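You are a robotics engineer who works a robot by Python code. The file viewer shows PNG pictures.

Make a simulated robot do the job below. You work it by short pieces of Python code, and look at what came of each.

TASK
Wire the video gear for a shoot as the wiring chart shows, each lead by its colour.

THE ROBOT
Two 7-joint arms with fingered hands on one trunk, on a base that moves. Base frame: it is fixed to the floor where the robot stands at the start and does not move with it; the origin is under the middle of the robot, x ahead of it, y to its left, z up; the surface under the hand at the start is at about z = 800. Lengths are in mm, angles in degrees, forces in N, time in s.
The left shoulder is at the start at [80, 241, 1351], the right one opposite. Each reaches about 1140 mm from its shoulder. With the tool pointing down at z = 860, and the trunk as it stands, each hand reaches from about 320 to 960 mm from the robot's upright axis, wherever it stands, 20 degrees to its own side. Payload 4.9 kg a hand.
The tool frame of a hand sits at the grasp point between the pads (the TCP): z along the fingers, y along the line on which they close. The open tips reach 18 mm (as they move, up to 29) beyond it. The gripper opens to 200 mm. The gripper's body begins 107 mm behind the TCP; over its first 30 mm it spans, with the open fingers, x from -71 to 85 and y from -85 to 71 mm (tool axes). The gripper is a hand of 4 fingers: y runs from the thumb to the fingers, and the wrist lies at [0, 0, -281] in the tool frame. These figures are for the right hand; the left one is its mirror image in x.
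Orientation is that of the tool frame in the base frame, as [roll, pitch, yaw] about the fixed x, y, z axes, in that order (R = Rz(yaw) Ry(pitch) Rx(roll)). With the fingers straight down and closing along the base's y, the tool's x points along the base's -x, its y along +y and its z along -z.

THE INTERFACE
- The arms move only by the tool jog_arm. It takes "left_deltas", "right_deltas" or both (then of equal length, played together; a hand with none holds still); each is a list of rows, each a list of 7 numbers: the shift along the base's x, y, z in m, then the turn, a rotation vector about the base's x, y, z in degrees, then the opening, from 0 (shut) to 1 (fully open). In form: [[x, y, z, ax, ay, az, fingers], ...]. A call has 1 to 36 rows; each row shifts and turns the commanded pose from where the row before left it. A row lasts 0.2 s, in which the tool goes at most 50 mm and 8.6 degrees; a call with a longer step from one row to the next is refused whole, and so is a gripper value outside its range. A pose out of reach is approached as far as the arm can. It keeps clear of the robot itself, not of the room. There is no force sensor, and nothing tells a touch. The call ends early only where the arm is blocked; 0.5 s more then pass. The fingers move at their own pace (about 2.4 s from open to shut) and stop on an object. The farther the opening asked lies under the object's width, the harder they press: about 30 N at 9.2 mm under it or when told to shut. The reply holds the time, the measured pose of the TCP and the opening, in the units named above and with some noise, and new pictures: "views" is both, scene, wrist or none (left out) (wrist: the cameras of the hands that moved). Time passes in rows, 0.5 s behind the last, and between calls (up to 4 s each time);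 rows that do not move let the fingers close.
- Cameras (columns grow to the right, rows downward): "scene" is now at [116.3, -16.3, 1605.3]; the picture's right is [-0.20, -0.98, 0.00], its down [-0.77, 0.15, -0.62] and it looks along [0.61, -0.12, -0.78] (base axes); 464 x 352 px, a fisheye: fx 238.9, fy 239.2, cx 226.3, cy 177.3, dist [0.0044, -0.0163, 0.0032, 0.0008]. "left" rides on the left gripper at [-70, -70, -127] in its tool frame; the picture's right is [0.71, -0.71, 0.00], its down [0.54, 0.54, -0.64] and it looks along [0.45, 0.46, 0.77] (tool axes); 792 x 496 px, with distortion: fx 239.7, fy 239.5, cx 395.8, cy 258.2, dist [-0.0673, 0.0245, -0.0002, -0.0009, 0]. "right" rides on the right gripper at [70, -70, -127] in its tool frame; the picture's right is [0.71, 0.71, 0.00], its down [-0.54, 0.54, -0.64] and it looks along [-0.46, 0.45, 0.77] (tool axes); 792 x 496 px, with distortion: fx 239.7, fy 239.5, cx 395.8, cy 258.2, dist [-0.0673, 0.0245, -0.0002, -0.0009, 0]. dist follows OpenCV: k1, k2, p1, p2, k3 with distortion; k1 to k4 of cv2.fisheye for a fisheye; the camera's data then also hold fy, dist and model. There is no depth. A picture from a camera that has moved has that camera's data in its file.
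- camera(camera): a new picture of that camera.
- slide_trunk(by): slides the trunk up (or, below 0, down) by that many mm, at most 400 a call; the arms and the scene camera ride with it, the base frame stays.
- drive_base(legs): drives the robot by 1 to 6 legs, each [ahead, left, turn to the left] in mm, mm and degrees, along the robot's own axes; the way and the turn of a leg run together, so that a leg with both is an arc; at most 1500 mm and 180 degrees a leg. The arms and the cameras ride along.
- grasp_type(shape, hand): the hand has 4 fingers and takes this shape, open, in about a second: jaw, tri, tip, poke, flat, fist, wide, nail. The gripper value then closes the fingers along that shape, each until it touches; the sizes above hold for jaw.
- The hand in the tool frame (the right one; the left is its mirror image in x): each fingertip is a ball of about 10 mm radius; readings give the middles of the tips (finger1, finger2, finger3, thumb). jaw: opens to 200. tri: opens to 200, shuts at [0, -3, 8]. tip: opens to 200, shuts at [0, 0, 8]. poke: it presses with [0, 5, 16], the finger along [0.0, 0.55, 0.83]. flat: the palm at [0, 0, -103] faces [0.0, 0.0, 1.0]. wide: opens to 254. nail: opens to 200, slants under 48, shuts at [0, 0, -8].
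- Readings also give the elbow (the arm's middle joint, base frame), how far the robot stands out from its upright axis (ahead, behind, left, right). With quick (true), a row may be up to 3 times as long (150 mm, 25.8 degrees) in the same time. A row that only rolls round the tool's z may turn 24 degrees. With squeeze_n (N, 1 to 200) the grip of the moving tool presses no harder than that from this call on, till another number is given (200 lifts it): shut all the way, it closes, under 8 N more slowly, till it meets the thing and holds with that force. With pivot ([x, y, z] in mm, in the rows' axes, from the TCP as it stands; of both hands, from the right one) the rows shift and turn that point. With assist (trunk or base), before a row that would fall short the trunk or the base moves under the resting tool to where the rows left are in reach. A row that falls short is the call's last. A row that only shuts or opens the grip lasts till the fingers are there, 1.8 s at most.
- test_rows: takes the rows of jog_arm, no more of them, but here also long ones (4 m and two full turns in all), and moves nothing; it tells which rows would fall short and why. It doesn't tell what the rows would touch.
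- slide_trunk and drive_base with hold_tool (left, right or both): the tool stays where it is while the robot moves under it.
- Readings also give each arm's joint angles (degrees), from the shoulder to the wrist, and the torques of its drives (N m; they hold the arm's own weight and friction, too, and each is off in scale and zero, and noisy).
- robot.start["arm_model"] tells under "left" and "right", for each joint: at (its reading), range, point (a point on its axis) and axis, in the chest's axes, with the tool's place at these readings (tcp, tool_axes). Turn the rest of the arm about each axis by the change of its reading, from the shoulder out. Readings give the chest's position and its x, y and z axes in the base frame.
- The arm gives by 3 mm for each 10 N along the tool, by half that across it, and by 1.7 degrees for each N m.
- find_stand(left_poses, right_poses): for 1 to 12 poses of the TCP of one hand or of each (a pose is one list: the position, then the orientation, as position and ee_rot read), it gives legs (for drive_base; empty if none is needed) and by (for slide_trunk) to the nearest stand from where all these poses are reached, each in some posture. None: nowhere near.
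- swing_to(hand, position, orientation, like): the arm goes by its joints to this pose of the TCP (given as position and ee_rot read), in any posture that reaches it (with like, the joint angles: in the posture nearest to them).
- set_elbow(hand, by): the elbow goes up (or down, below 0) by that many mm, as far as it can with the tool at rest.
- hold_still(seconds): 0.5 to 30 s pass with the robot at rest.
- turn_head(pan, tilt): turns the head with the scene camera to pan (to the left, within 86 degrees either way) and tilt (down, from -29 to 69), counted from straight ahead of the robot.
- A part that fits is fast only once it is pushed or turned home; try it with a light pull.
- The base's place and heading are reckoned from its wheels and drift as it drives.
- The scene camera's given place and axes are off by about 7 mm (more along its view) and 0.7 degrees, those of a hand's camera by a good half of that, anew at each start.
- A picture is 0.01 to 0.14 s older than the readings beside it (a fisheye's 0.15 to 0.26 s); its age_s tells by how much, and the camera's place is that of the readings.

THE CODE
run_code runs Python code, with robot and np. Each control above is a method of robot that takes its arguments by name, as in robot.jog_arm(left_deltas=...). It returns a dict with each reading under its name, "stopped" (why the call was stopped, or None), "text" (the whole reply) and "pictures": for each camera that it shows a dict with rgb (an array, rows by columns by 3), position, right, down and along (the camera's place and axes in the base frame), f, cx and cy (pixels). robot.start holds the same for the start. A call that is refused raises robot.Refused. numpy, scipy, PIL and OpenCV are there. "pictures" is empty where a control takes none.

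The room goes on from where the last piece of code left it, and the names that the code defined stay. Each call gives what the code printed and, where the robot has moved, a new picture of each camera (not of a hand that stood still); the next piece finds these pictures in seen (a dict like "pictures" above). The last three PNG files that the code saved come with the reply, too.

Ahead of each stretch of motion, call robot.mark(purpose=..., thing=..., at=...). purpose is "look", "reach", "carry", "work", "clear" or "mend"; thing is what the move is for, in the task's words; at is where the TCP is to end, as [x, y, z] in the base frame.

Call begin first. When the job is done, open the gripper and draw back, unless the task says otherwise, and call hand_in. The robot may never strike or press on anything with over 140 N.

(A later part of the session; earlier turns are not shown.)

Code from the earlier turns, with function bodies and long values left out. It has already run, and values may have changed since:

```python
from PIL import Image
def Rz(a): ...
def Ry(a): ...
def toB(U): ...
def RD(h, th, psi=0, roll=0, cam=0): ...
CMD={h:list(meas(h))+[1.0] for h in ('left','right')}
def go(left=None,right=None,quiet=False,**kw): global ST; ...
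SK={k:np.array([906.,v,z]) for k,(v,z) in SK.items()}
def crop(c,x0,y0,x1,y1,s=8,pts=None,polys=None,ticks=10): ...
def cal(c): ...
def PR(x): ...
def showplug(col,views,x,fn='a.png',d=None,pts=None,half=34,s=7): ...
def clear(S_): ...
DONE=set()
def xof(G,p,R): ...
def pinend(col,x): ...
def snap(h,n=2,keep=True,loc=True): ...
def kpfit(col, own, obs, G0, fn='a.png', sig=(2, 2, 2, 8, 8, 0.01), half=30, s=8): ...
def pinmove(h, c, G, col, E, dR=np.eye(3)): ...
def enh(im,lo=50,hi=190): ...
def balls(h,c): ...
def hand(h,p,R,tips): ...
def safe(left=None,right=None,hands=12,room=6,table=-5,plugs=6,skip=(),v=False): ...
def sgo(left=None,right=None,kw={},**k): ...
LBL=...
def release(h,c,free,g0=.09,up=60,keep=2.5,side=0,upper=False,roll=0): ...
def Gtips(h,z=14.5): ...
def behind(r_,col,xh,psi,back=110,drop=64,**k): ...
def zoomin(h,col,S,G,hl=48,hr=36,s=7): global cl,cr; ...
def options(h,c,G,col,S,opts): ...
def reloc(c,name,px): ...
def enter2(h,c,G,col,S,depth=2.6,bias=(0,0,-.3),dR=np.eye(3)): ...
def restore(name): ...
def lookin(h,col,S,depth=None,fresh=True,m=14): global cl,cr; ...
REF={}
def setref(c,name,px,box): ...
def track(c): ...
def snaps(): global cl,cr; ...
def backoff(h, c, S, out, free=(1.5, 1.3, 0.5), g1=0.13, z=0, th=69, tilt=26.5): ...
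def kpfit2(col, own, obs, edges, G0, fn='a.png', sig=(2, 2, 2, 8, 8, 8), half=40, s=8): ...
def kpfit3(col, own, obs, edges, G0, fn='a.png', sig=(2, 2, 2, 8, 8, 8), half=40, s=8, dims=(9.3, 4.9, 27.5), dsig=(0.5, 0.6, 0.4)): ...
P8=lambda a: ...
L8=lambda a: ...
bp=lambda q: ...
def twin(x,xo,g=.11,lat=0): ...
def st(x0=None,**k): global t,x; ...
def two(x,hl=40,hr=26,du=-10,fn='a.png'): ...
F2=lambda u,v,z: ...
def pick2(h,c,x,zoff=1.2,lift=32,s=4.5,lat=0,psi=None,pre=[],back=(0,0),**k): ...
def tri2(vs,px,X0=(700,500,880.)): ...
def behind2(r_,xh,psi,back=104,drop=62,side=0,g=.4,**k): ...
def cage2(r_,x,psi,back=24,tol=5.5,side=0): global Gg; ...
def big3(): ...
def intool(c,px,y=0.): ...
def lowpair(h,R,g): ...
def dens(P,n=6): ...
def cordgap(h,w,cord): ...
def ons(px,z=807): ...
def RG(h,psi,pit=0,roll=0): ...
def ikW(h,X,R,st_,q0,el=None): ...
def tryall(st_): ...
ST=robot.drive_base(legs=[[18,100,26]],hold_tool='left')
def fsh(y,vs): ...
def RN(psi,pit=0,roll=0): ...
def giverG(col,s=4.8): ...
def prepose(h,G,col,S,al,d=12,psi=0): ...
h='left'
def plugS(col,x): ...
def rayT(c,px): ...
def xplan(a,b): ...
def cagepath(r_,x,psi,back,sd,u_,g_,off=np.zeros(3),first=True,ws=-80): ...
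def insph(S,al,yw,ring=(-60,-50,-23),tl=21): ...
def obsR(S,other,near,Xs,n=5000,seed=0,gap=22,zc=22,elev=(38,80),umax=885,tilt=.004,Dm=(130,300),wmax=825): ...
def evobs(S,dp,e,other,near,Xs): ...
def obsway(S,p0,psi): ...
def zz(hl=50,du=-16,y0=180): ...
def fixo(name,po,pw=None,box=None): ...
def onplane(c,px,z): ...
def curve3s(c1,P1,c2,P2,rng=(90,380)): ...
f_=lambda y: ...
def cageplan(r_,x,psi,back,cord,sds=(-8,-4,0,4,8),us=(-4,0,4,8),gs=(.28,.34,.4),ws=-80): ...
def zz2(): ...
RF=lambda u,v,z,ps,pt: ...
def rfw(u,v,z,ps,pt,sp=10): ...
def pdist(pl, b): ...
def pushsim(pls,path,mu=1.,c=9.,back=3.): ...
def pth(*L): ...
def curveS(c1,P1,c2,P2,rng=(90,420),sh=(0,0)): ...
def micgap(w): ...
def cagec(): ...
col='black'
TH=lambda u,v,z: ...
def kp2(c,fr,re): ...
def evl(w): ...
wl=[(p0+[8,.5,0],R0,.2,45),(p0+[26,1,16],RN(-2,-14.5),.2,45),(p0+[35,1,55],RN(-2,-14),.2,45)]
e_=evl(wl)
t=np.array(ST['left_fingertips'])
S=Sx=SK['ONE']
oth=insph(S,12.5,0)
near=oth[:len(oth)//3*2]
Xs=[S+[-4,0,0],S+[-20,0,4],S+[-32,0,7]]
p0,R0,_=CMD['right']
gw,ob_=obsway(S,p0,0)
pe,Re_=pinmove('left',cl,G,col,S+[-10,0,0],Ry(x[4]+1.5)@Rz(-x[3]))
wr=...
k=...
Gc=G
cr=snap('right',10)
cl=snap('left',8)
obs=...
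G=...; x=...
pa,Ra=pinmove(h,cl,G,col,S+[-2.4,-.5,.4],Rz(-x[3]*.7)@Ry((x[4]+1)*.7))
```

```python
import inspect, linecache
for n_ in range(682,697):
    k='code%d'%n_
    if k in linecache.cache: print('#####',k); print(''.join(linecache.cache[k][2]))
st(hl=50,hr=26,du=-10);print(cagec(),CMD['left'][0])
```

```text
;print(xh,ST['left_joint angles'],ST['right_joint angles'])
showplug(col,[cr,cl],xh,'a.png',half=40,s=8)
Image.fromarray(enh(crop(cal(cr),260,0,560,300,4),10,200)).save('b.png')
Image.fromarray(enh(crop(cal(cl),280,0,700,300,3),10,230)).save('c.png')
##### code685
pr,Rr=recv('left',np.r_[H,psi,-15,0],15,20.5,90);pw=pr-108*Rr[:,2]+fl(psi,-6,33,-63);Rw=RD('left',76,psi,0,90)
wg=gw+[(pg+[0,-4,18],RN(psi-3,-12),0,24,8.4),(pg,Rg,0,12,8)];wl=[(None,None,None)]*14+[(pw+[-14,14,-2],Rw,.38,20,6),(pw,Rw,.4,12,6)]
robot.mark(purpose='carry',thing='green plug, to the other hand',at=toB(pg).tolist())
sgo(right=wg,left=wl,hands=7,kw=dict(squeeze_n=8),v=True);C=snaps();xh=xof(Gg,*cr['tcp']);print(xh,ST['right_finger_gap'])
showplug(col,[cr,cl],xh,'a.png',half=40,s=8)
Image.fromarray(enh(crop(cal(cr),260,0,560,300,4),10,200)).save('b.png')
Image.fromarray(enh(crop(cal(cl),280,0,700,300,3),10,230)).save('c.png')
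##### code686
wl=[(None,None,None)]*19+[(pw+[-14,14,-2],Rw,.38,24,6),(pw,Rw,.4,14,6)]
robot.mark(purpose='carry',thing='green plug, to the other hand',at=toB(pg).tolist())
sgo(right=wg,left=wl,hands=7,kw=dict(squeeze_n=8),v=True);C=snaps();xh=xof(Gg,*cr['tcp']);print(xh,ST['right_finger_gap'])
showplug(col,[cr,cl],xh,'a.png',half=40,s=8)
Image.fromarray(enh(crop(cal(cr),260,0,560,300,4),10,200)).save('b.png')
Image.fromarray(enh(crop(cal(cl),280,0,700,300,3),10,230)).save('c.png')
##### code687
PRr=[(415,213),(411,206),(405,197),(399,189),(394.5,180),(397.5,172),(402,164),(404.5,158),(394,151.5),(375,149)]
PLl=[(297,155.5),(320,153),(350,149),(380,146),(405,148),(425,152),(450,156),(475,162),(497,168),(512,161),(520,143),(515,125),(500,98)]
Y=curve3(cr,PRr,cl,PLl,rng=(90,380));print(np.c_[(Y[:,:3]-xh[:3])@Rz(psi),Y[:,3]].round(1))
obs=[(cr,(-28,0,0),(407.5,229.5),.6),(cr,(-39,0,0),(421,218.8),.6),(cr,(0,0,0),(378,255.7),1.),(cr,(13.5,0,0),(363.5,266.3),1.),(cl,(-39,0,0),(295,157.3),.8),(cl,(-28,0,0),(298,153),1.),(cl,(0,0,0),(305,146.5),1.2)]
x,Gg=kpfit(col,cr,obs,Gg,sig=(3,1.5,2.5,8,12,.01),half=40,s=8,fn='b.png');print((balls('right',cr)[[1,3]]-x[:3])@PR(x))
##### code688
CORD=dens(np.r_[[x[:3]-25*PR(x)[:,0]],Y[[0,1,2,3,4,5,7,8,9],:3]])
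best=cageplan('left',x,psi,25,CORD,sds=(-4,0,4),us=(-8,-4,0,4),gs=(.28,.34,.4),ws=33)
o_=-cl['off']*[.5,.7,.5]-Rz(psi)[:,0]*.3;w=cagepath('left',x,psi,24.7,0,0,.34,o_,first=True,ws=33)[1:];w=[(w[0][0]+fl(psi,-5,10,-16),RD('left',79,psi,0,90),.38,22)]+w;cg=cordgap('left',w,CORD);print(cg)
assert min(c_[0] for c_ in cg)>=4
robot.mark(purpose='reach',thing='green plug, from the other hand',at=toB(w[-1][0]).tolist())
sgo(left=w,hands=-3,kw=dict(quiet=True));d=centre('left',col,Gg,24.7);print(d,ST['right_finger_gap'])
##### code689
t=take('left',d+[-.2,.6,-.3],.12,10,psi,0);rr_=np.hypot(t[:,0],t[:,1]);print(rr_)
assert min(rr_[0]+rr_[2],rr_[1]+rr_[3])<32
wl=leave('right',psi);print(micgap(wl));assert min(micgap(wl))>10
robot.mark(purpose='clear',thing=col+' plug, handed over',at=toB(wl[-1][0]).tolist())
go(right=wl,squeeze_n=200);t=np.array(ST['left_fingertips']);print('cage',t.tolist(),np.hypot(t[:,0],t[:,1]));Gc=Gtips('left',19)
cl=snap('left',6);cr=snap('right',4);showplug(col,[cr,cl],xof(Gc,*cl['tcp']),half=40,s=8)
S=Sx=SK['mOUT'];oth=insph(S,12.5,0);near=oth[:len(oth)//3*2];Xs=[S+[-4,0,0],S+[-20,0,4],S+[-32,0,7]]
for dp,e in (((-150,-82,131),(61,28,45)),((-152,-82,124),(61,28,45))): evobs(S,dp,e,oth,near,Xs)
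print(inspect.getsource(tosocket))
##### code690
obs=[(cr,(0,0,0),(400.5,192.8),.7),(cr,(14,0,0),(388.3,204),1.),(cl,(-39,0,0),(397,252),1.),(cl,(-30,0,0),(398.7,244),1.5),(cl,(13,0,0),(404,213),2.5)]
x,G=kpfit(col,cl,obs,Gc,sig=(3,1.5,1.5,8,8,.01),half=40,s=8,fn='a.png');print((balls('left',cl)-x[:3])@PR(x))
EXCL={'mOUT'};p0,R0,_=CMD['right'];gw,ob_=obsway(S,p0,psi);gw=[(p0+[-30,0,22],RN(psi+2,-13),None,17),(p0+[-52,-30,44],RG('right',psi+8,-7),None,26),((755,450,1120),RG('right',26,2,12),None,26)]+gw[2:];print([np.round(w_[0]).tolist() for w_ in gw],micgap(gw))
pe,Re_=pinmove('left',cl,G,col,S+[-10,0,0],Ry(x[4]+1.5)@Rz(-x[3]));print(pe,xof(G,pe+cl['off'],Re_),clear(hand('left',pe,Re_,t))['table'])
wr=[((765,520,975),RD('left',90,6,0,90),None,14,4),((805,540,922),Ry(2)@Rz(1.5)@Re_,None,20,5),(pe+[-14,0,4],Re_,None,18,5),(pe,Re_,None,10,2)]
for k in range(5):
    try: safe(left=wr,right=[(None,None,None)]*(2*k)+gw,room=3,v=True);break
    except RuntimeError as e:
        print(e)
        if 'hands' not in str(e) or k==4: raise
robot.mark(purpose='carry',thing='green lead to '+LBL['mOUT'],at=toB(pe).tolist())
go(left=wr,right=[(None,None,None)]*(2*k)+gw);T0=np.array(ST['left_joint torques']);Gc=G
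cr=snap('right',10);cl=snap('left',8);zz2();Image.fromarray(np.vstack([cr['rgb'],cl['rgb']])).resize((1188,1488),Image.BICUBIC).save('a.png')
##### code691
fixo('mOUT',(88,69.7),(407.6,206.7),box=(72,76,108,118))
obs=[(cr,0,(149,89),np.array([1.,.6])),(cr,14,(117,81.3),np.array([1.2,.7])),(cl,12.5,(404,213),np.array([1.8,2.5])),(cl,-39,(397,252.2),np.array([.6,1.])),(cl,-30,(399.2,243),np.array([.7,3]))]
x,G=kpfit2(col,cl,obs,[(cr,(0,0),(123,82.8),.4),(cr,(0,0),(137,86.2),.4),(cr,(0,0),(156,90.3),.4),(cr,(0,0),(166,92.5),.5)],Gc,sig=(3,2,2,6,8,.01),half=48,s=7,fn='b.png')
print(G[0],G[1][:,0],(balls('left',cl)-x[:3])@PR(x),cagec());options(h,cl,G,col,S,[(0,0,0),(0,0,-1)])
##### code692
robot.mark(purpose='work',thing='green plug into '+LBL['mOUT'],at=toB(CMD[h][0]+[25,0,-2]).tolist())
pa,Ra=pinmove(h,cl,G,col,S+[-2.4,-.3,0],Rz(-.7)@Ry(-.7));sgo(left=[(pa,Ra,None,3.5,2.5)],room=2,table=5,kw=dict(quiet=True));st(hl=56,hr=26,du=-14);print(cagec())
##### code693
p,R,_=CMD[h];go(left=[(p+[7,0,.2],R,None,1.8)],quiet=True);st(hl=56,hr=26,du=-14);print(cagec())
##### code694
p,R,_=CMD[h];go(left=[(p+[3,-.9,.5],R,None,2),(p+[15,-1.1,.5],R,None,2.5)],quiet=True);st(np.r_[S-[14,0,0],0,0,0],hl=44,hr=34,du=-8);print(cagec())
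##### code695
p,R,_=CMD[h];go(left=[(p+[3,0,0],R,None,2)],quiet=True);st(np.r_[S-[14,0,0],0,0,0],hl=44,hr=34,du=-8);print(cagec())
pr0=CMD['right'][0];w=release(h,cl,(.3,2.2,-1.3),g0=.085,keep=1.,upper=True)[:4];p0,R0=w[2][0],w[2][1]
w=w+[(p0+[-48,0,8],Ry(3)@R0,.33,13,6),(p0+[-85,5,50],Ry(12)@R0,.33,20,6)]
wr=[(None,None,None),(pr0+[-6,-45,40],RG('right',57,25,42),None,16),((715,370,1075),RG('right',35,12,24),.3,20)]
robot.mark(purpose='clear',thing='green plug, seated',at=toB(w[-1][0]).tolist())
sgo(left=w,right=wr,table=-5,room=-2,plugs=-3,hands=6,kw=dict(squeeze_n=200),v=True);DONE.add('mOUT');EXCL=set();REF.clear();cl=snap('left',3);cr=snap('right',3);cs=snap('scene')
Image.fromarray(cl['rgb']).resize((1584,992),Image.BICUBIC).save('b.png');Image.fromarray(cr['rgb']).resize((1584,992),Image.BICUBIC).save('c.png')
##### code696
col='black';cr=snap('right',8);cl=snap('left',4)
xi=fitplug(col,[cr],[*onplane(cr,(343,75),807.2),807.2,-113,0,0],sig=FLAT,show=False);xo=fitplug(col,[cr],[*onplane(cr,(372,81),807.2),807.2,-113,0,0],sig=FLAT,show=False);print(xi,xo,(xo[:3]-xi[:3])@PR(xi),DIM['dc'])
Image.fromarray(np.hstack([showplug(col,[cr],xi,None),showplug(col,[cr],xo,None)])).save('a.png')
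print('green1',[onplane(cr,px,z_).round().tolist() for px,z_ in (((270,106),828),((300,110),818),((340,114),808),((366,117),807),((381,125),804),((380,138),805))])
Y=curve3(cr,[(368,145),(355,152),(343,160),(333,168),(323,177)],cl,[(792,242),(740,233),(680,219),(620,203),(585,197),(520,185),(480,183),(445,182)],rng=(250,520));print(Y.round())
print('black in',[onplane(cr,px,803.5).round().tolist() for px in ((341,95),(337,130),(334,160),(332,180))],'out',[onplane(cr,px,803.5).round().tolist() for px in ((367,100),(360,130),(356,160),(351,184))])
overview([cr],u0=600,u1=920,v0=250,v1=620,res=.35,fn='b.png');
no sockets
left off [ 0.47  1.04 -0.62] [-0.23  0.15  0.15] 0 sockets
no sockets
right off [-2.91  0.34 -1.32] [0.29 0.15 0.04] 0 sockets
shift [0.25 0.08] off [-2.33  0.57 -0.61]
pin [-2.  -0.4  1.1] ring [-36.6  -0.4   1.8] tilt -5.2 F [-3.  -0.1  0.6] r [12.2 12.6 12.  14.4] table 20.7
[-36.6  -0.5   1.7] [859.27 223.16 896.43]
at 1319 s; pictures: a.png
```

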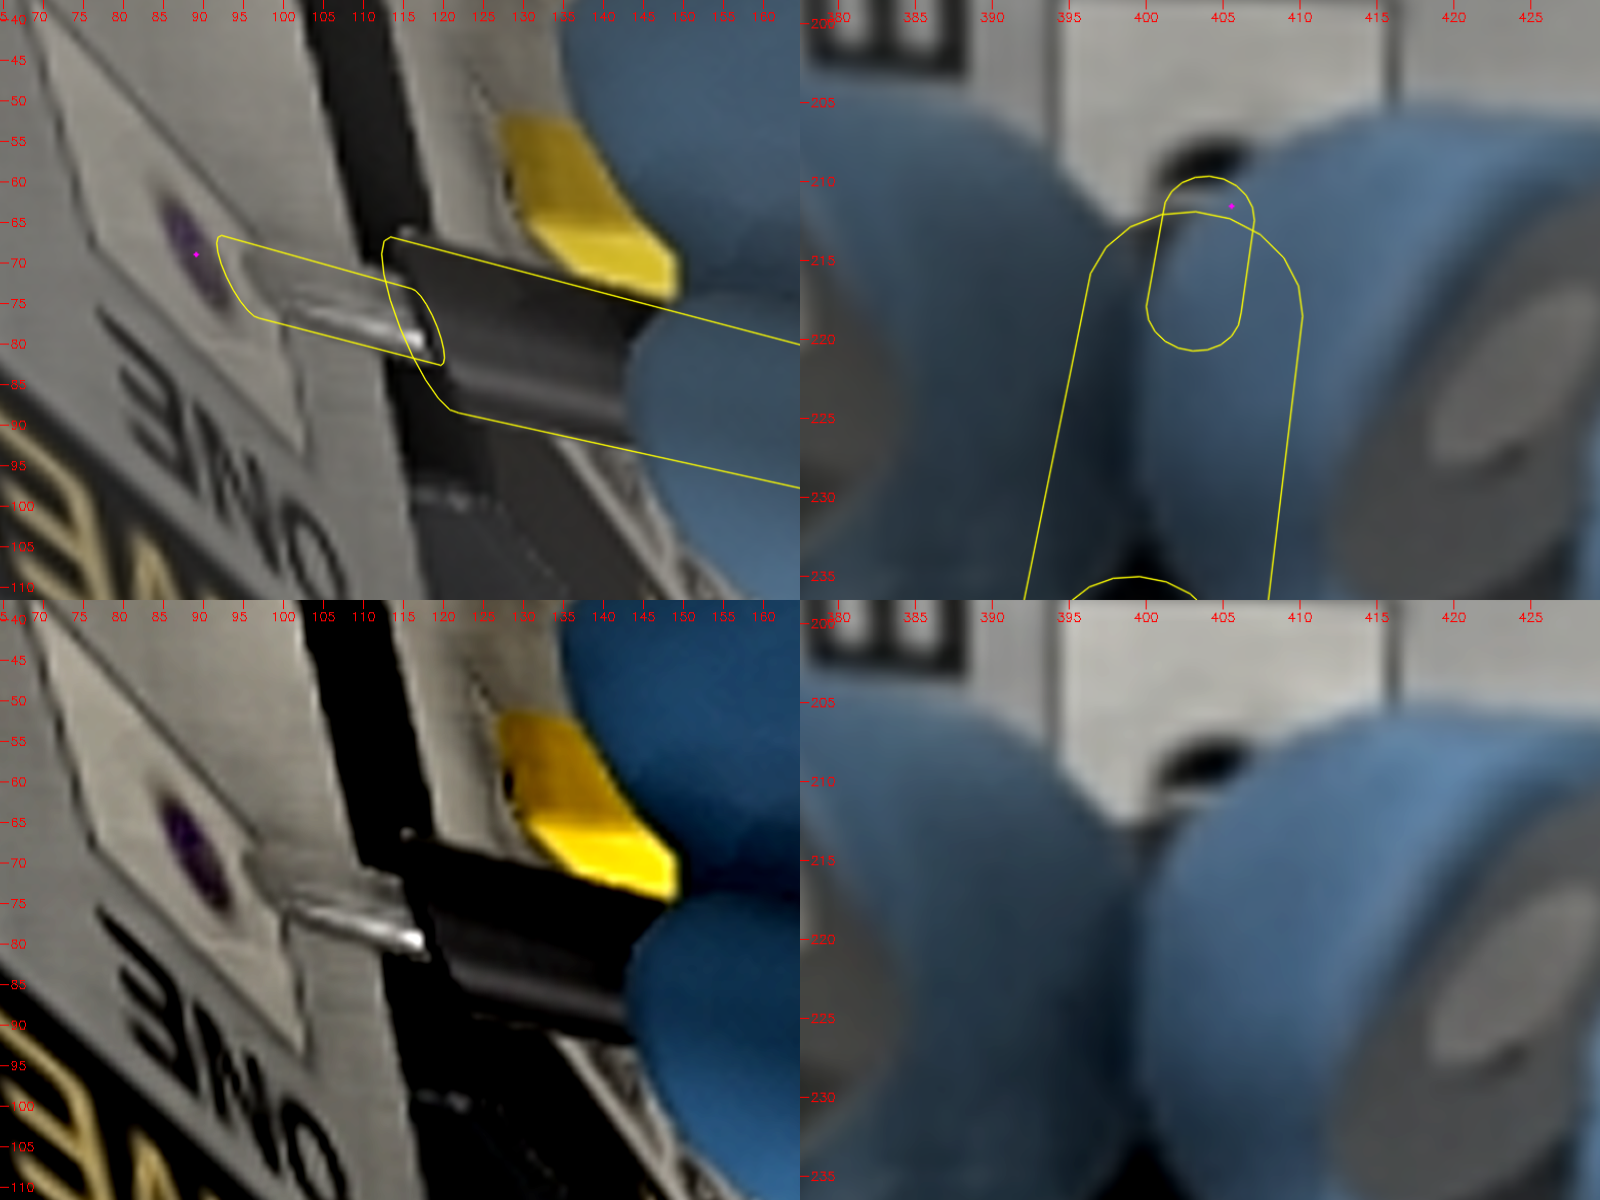

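```python
robot.mark(purpose='work',thing='black plug into '+LBL['ONE'],at=toB(CMD[h][0]+[12,0,-1]).tolist())
p,R,_=CMD[h];go(left=[(p+[1,0,-.8],R,None,1.5),(p+[6.5,0,-.9],R,None,1.8)],quiet=True);st(hl=50,hr=26,du=-10);print(cagec())
```

```text
no sockets
left off [-0.55  0.52 -0.44] [-0.09  0.2   0.13] 0 sockets
no sockets
right off [-3.2   0.51 -1.21] [0.29 0.14 0.09] 0 sockets
shift [-0.9  -0.42] off [-2.56  0.65 -0.63]
pin [ 3.5 -1.   0.3] ring [-31.1  -0.9   1. ] tilt -5.2 F [-5.3 -0.1  0.2] r [12.2 12.6 12.  14.4] table 20.2
[-31.1  -1.    1. ]
at 1320 s; pictures: scene, left, a.png
```

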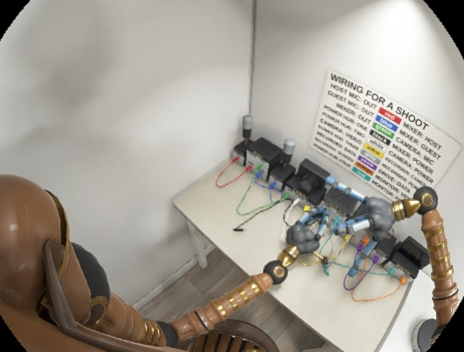

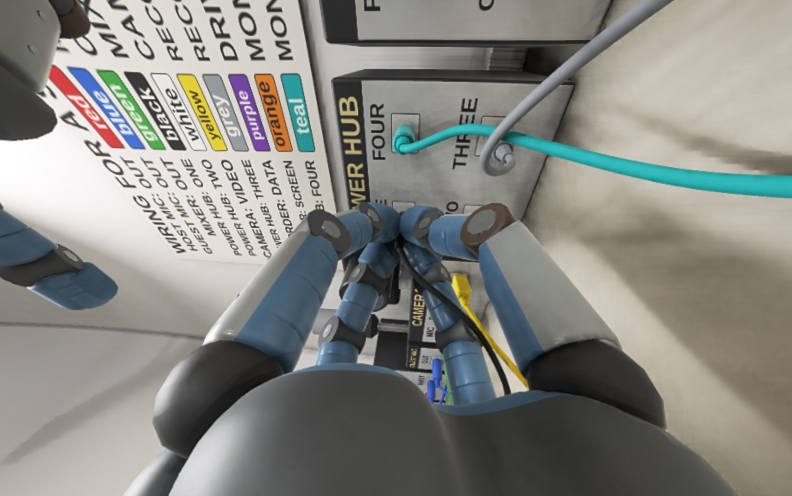

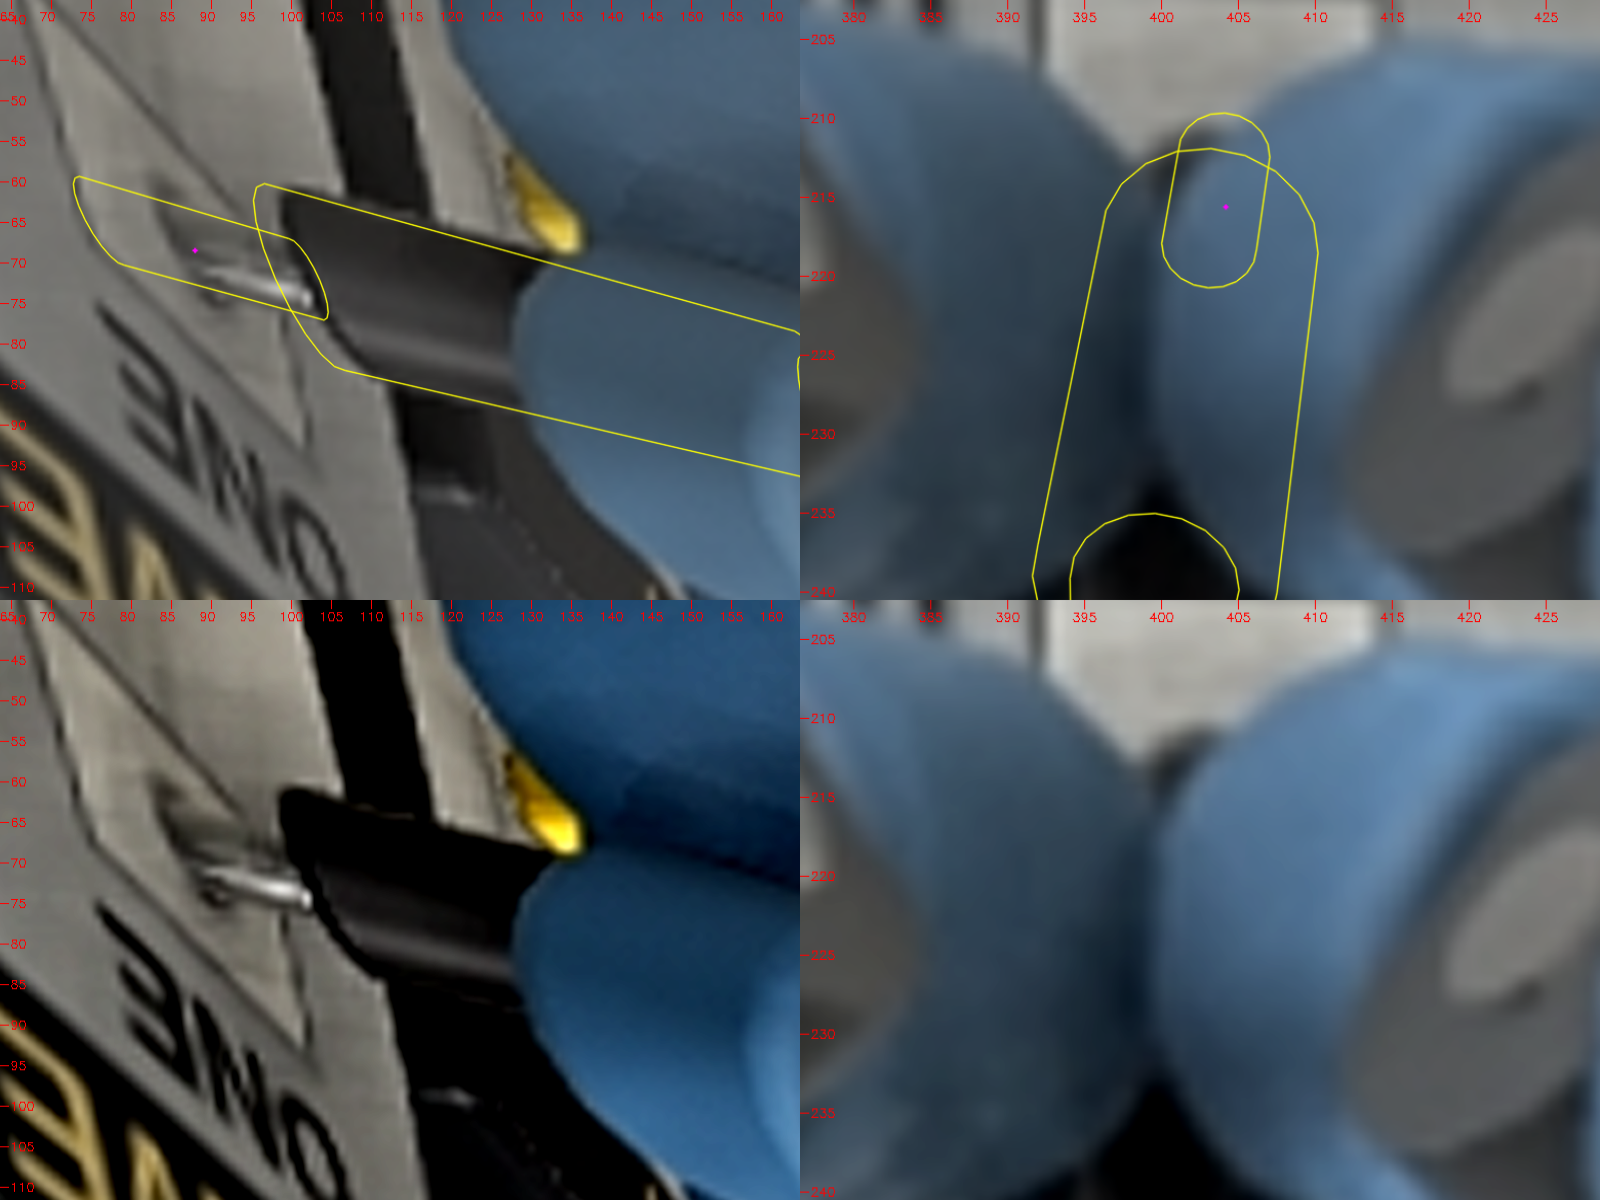

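```python
p,R,_=CMD[h];go(left=[(p+[2,.6,-.6],R,None,2),(p+[10,.7,-.7],R,None,2.5)],quiet=True);st(np.r_[S-[13.85,0,0],0,0,0],hl=44,hr=34,du=-8);print(cagec())
```

```text
no sockets
left off [-3.97  1.35 -1.75] [-0.11  0.13  0.2 ] 0 sockets
no sockets
right off [-3.15  0.43 -1.26] [0.29 0.14 0.09] 0 sockets
shift [-0.45 -0.08] off [-2.47  0.55 -0.69]
pin [10.1  0.6 -1.6] ring [-24.8   0.5  -0.9] tilt -5.2 F [-15.7   0.4   2.3] r [12.2 12.8 12.  14.4] table 17.8
[-24.8   0.6  -1. ]
at 1322 s; pictures: scene, left, a.png
```

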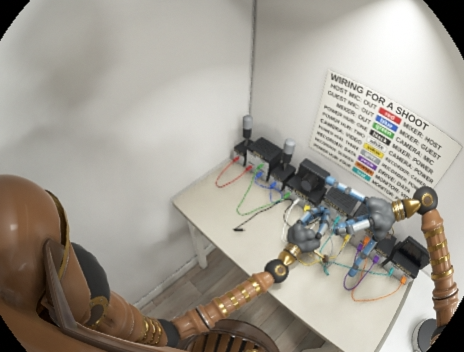

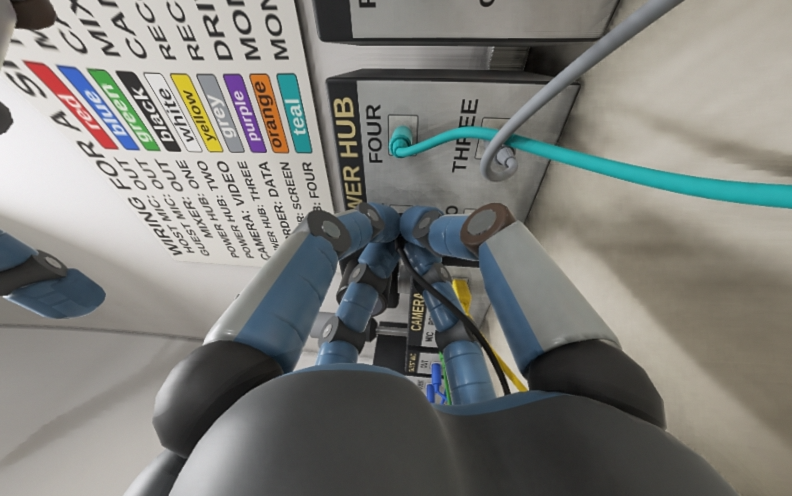

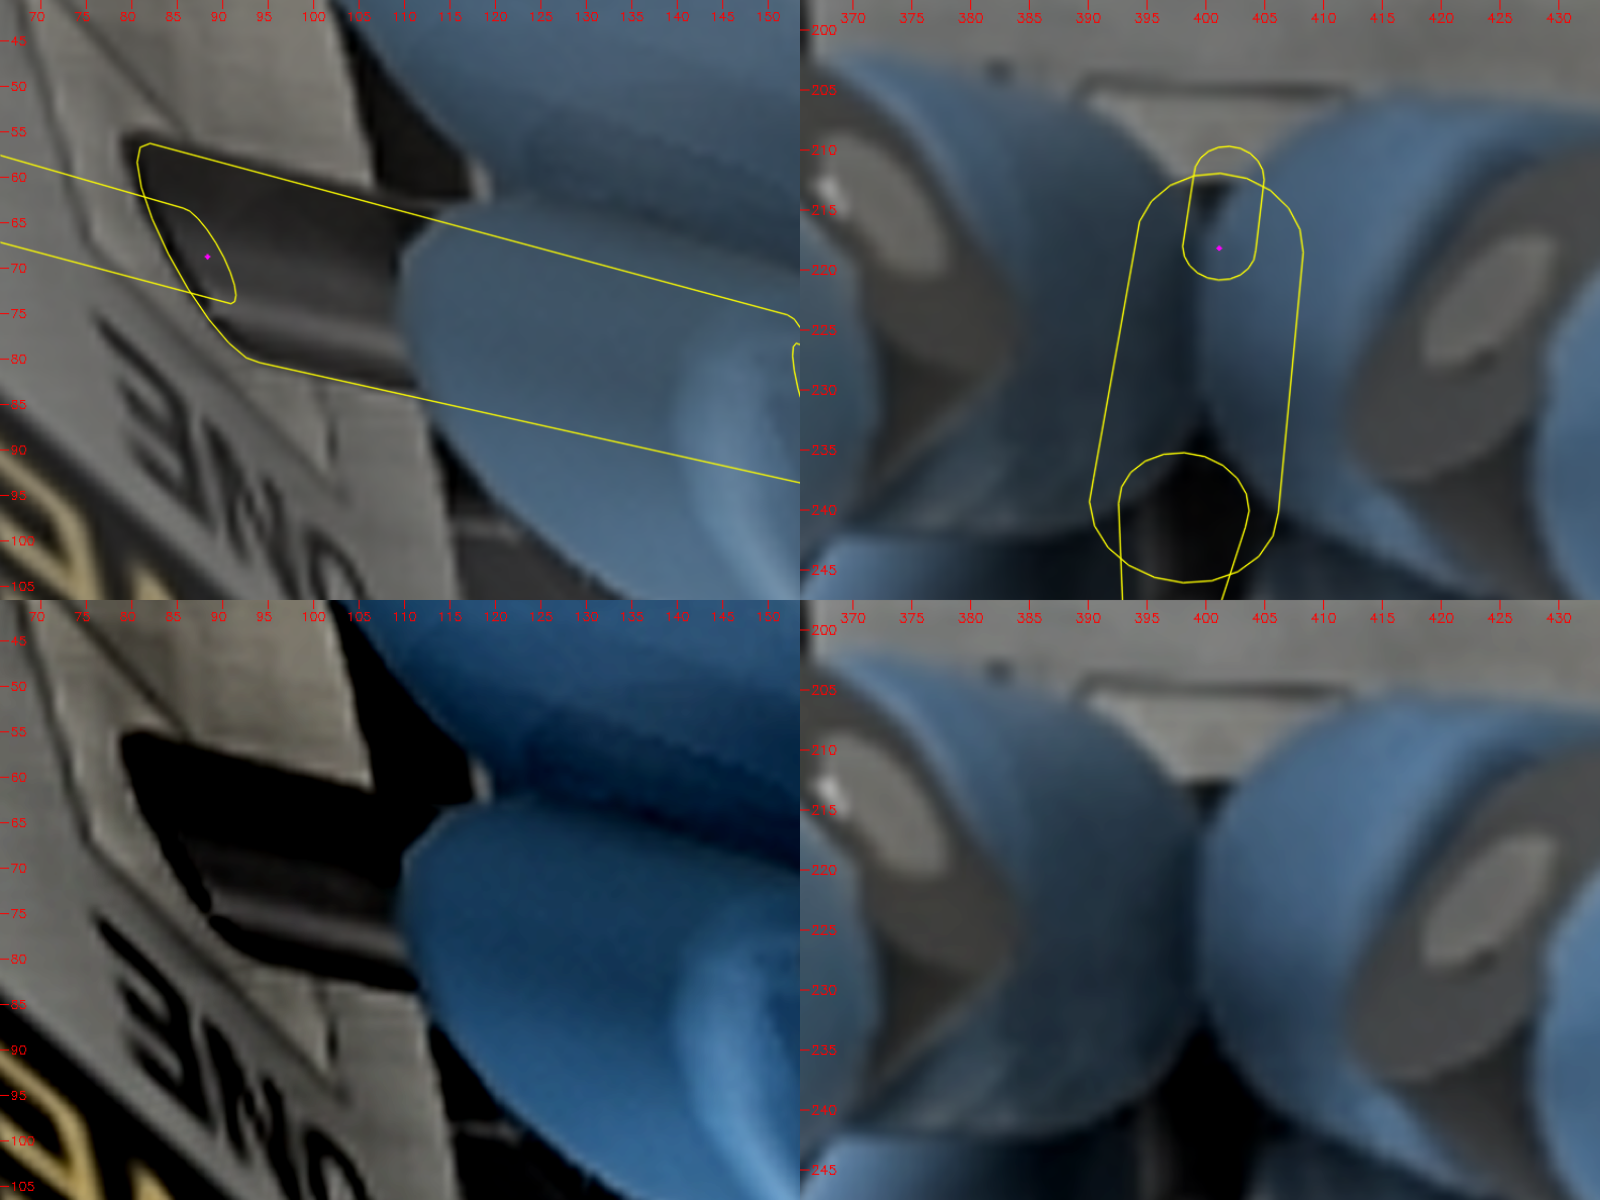

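```python
p,R,_=CMD[h];go(left=[(p+[2.2,-.2,.6],R,None,2)],quiet=True);st(np.r_[S-[13.85,0,0],0,0,0],hl=44,hr=34,du=-8);print(cagec())
cs=snap('scene',10);Image.fromarray(enh(crop(cs,205,140,335,265,9),40,240)).save('b.png')
print([onplane(cs,px,807.).round().tolist() for px in ((236,230),(241,228))])
Image.fromarray(cr['rgb']).resize((1584,992),Image.BICUBIC).save('c.png')
```

```text
no sockets
left off [-5.84  1.5  -1.93] [-0.05  0.15  0.24] 0 sockets
no sockets
right off [-3.54  0.49 -1.02] [0.29 0.13 0.09] 0 sockets
shift [-1.82 -0.85] off [-2.9   0.59 -0.5 ]
pin [10.4  0.6 -1.2] ring [-24.5   0.5  -0.4] tilt -5.2 F [-17.2  -0.4   0.8] r [12.2 12.8 12.  14.4] table 18.3
[-24.5   0.5  -0.6]
[[645.0, 444.0], [665.0, 437.0]]
at 1322 s; pictures: scene, a.png, b.png, c.png
```

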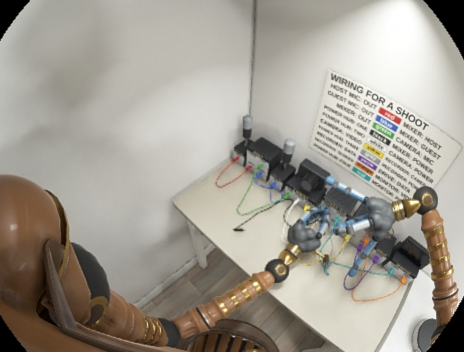

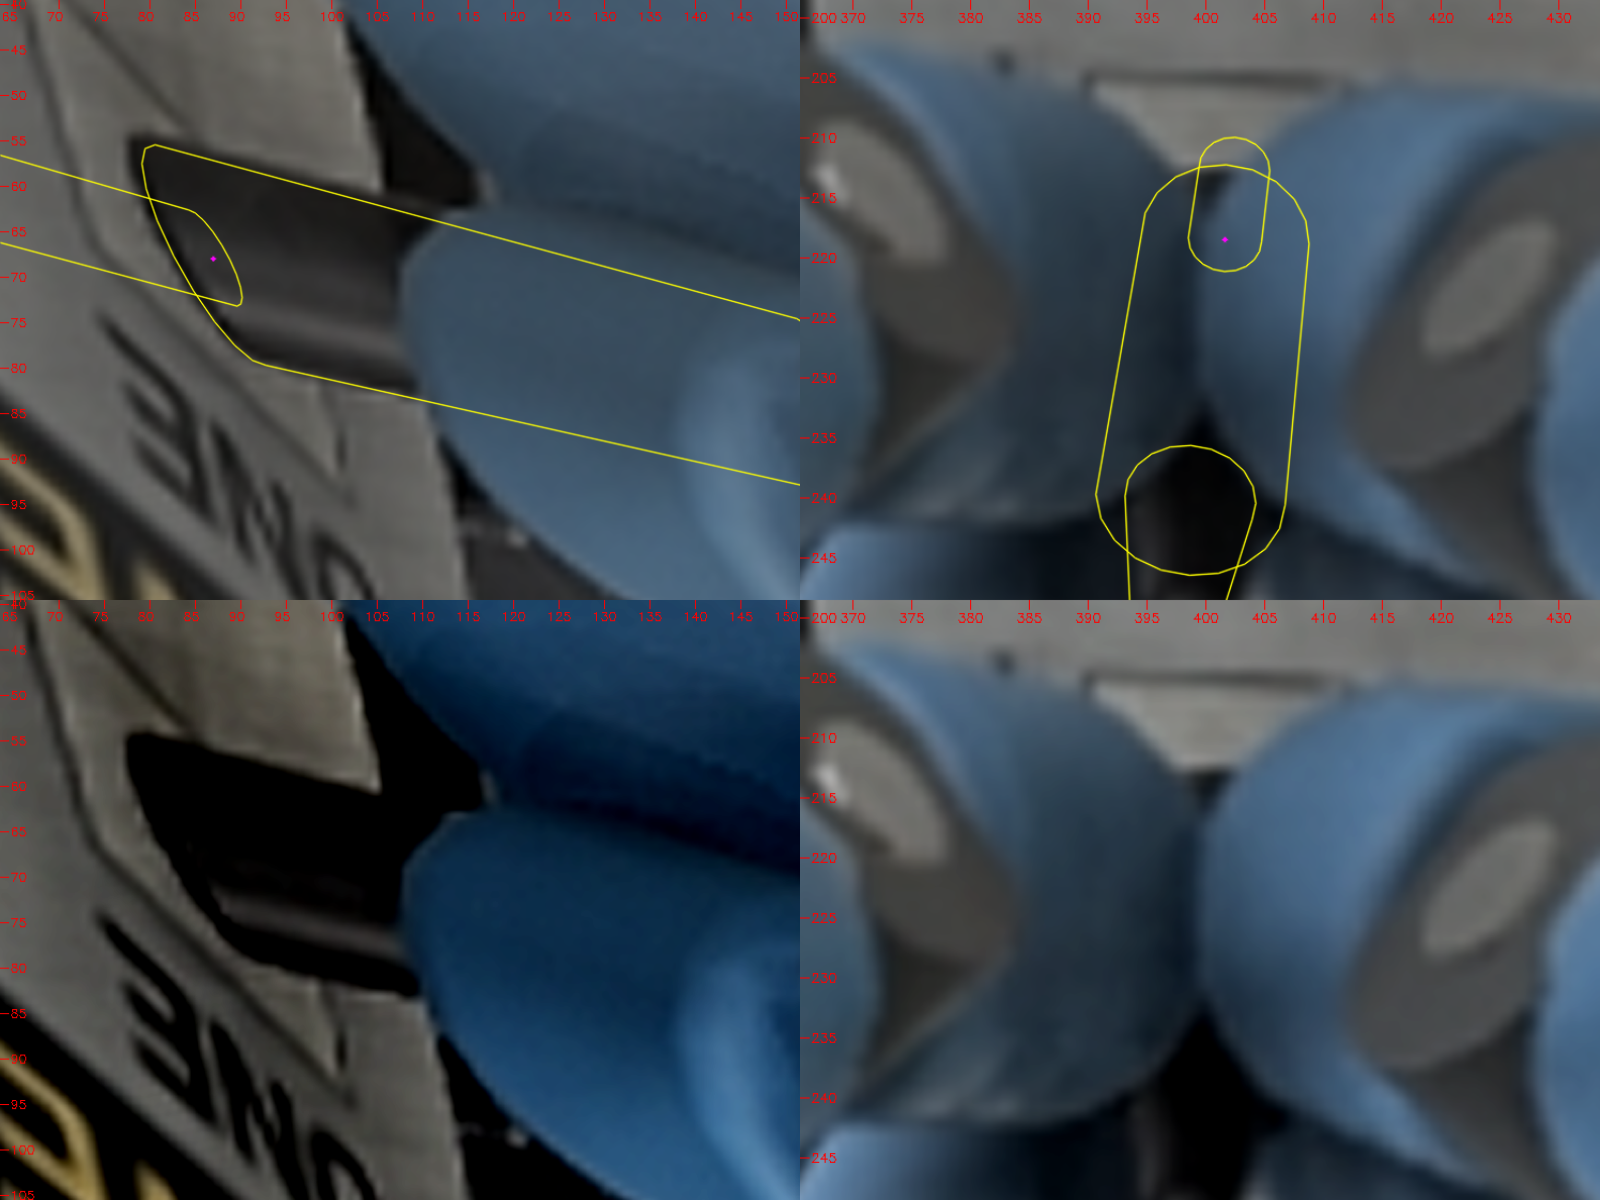

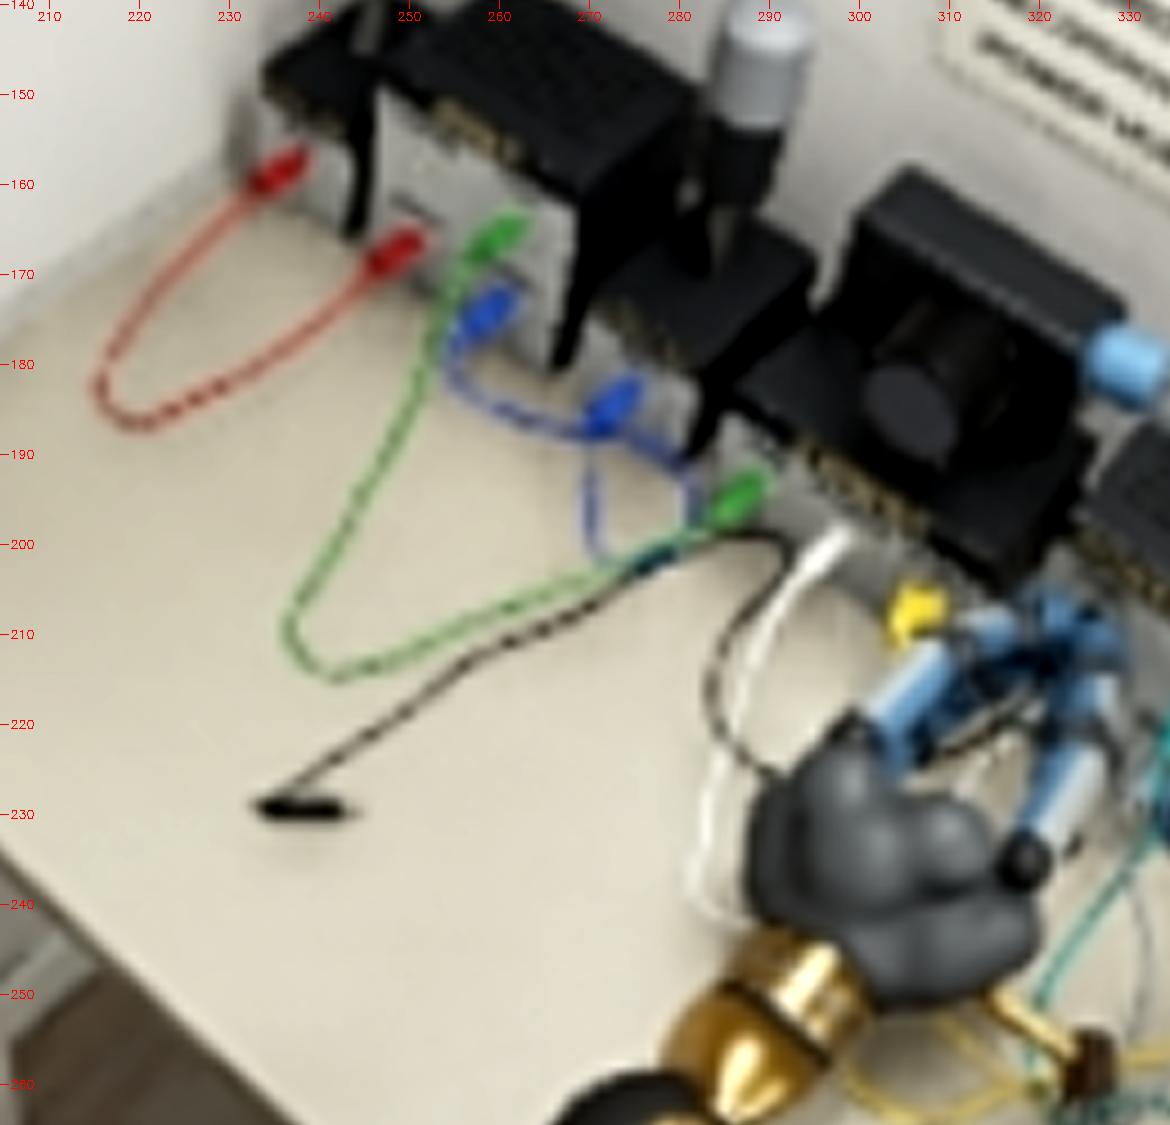

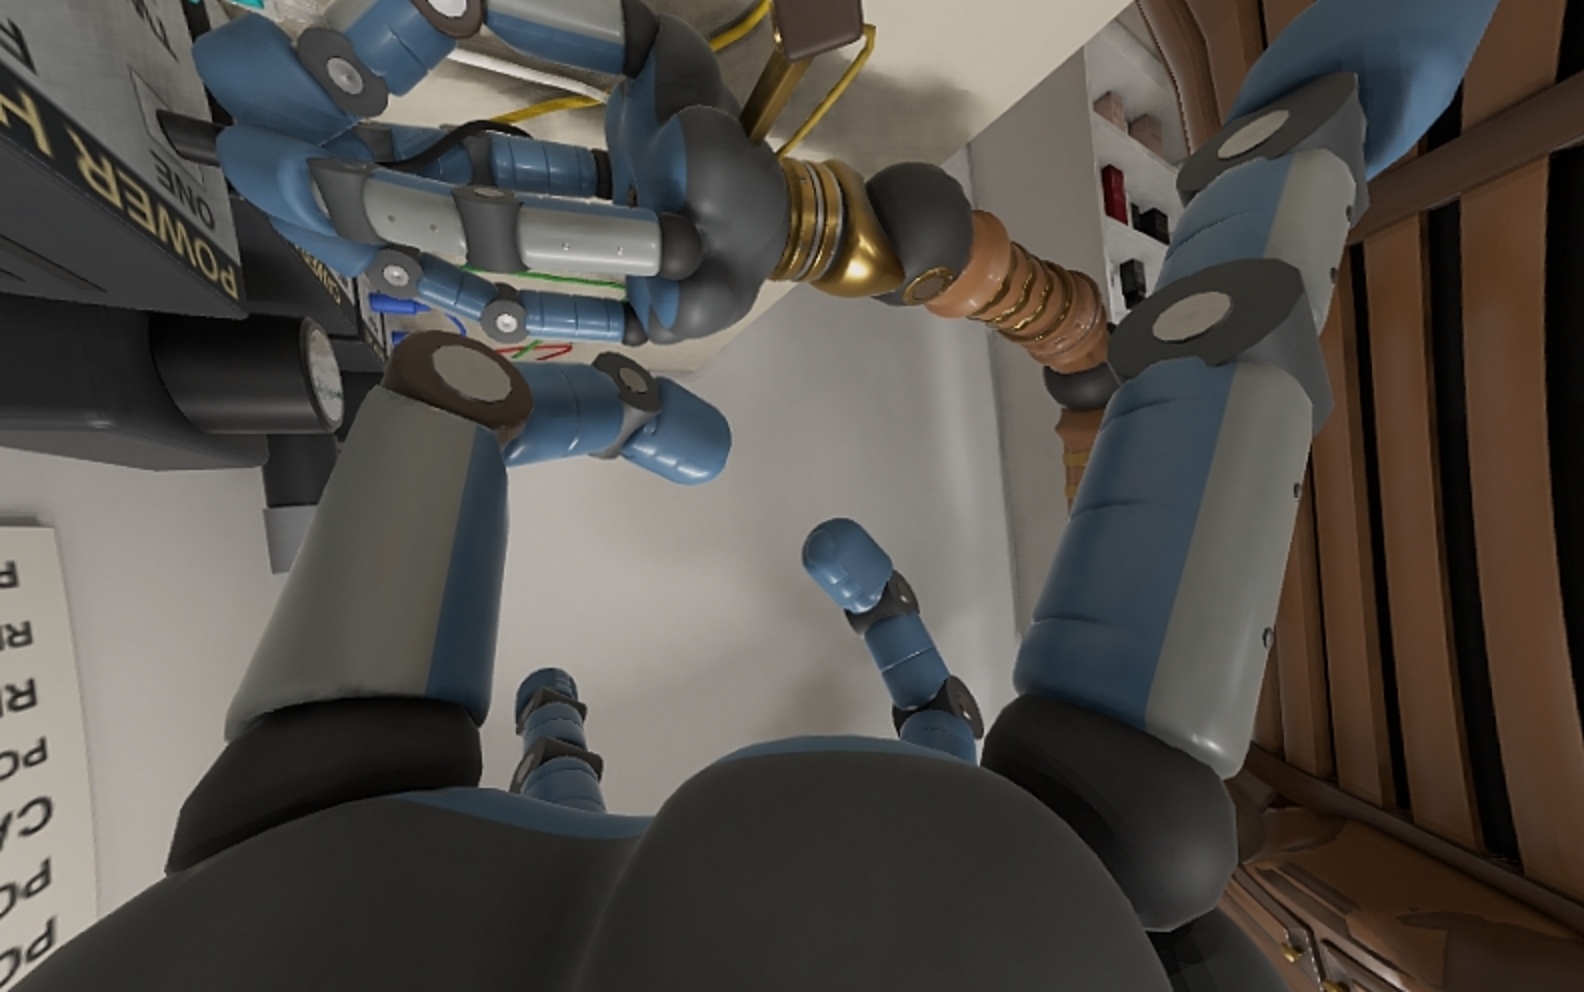

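```python
xt=kp2(cs,(243,229.8),(235.5,229.3));print(xt)
pr0=CMD['right'][0];w=release(h,cl,(.3,1.2,-1.),g0=.085,keep=1.,upper=True)[:4];p0,R0=w[2][0],w[2][1]
w=w+[(p0+[-48,0,8],Ry(3)@R0,.33,13,6),(p0+[-85,5,40],Ry(10)@R0,.33,20,6)]
wr=[(None,None,None),(pr0+[-6,-45,40],RG('right',57,25,42),None,16),((735,60,1085),RG('right',35,12,24),.2,20)]
robot.mark(purpose='clear',thing='black plug, seated',at=toB(w[-1][0]).tolist())
sgo(left=w,right=wr,table=-5,room=-2,plugs=-3,hands=6,kw=dict(squeeze_n=200),v=True);DONE.add('ONE');EXCL=set();REF.clear();cl=snap('left',3);cr=snap('right',3);cs=snap('scene',8)
Image.fromarray(cl['rgb']).resize((1584,992),Image.BICUBIC).save('b.png');Image.fromarray(cr['rgb']).resize((1584,992),Image.BICUBIC).save('c.png');Image.fromarray(enh(crop(cs,215,160,355,280,9),40,240)).save('a.png')
```

```text
length 28.8
[654.75 436.77 807.2  -49.84   0.     0.  ]
{'l:table': (18.6, 4, 75), 'l:hub': (12.5, 0, 36), 'l:plugs': (17.2, 3, 59)} 11 rows
left [ -25.  -15.  -34.   94. -114.  -22.   84.    0.] [ -4.  -4. -14. 117. -43. -11. 154.   0.]
right [  75.   50.  -83.  116.   85. -106.  -97.    0.] [ 80.  52. -71. 139. 103. -87. -48.   0.]
left pos [784.52 231.2  935.7 ] err [0.69 2.24 1.2 ] rot [-0.05  0.05  0.06] gap 65.0 q [-16.7 -16.  -20.7 117.9 -39.7 -20.7  78.2] el [ 98.08 306.   909.2 ]
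right pos [ 732.44   62.16 1084.8 ] err [-2.56  2.16 -0.2 ] rot [ 0.61 -0.18  0.28] gap 39.6 q [ 82.6  66.8 -81.  141.   90.2 -87.6 -46.3] el [ 644.28 -433.92 1178.8 ]
no sockets
left off [0.01 1.95 1.16] [-0.06  0.1   0.1 ] 0 sockets
no sockets
right off [-3.41  1.33 -0.44] [ 0.62 -0.16  0.24] 0 sockets
at 1326 s; pictures: scene, right, left, b.png, c.png, a.png
```

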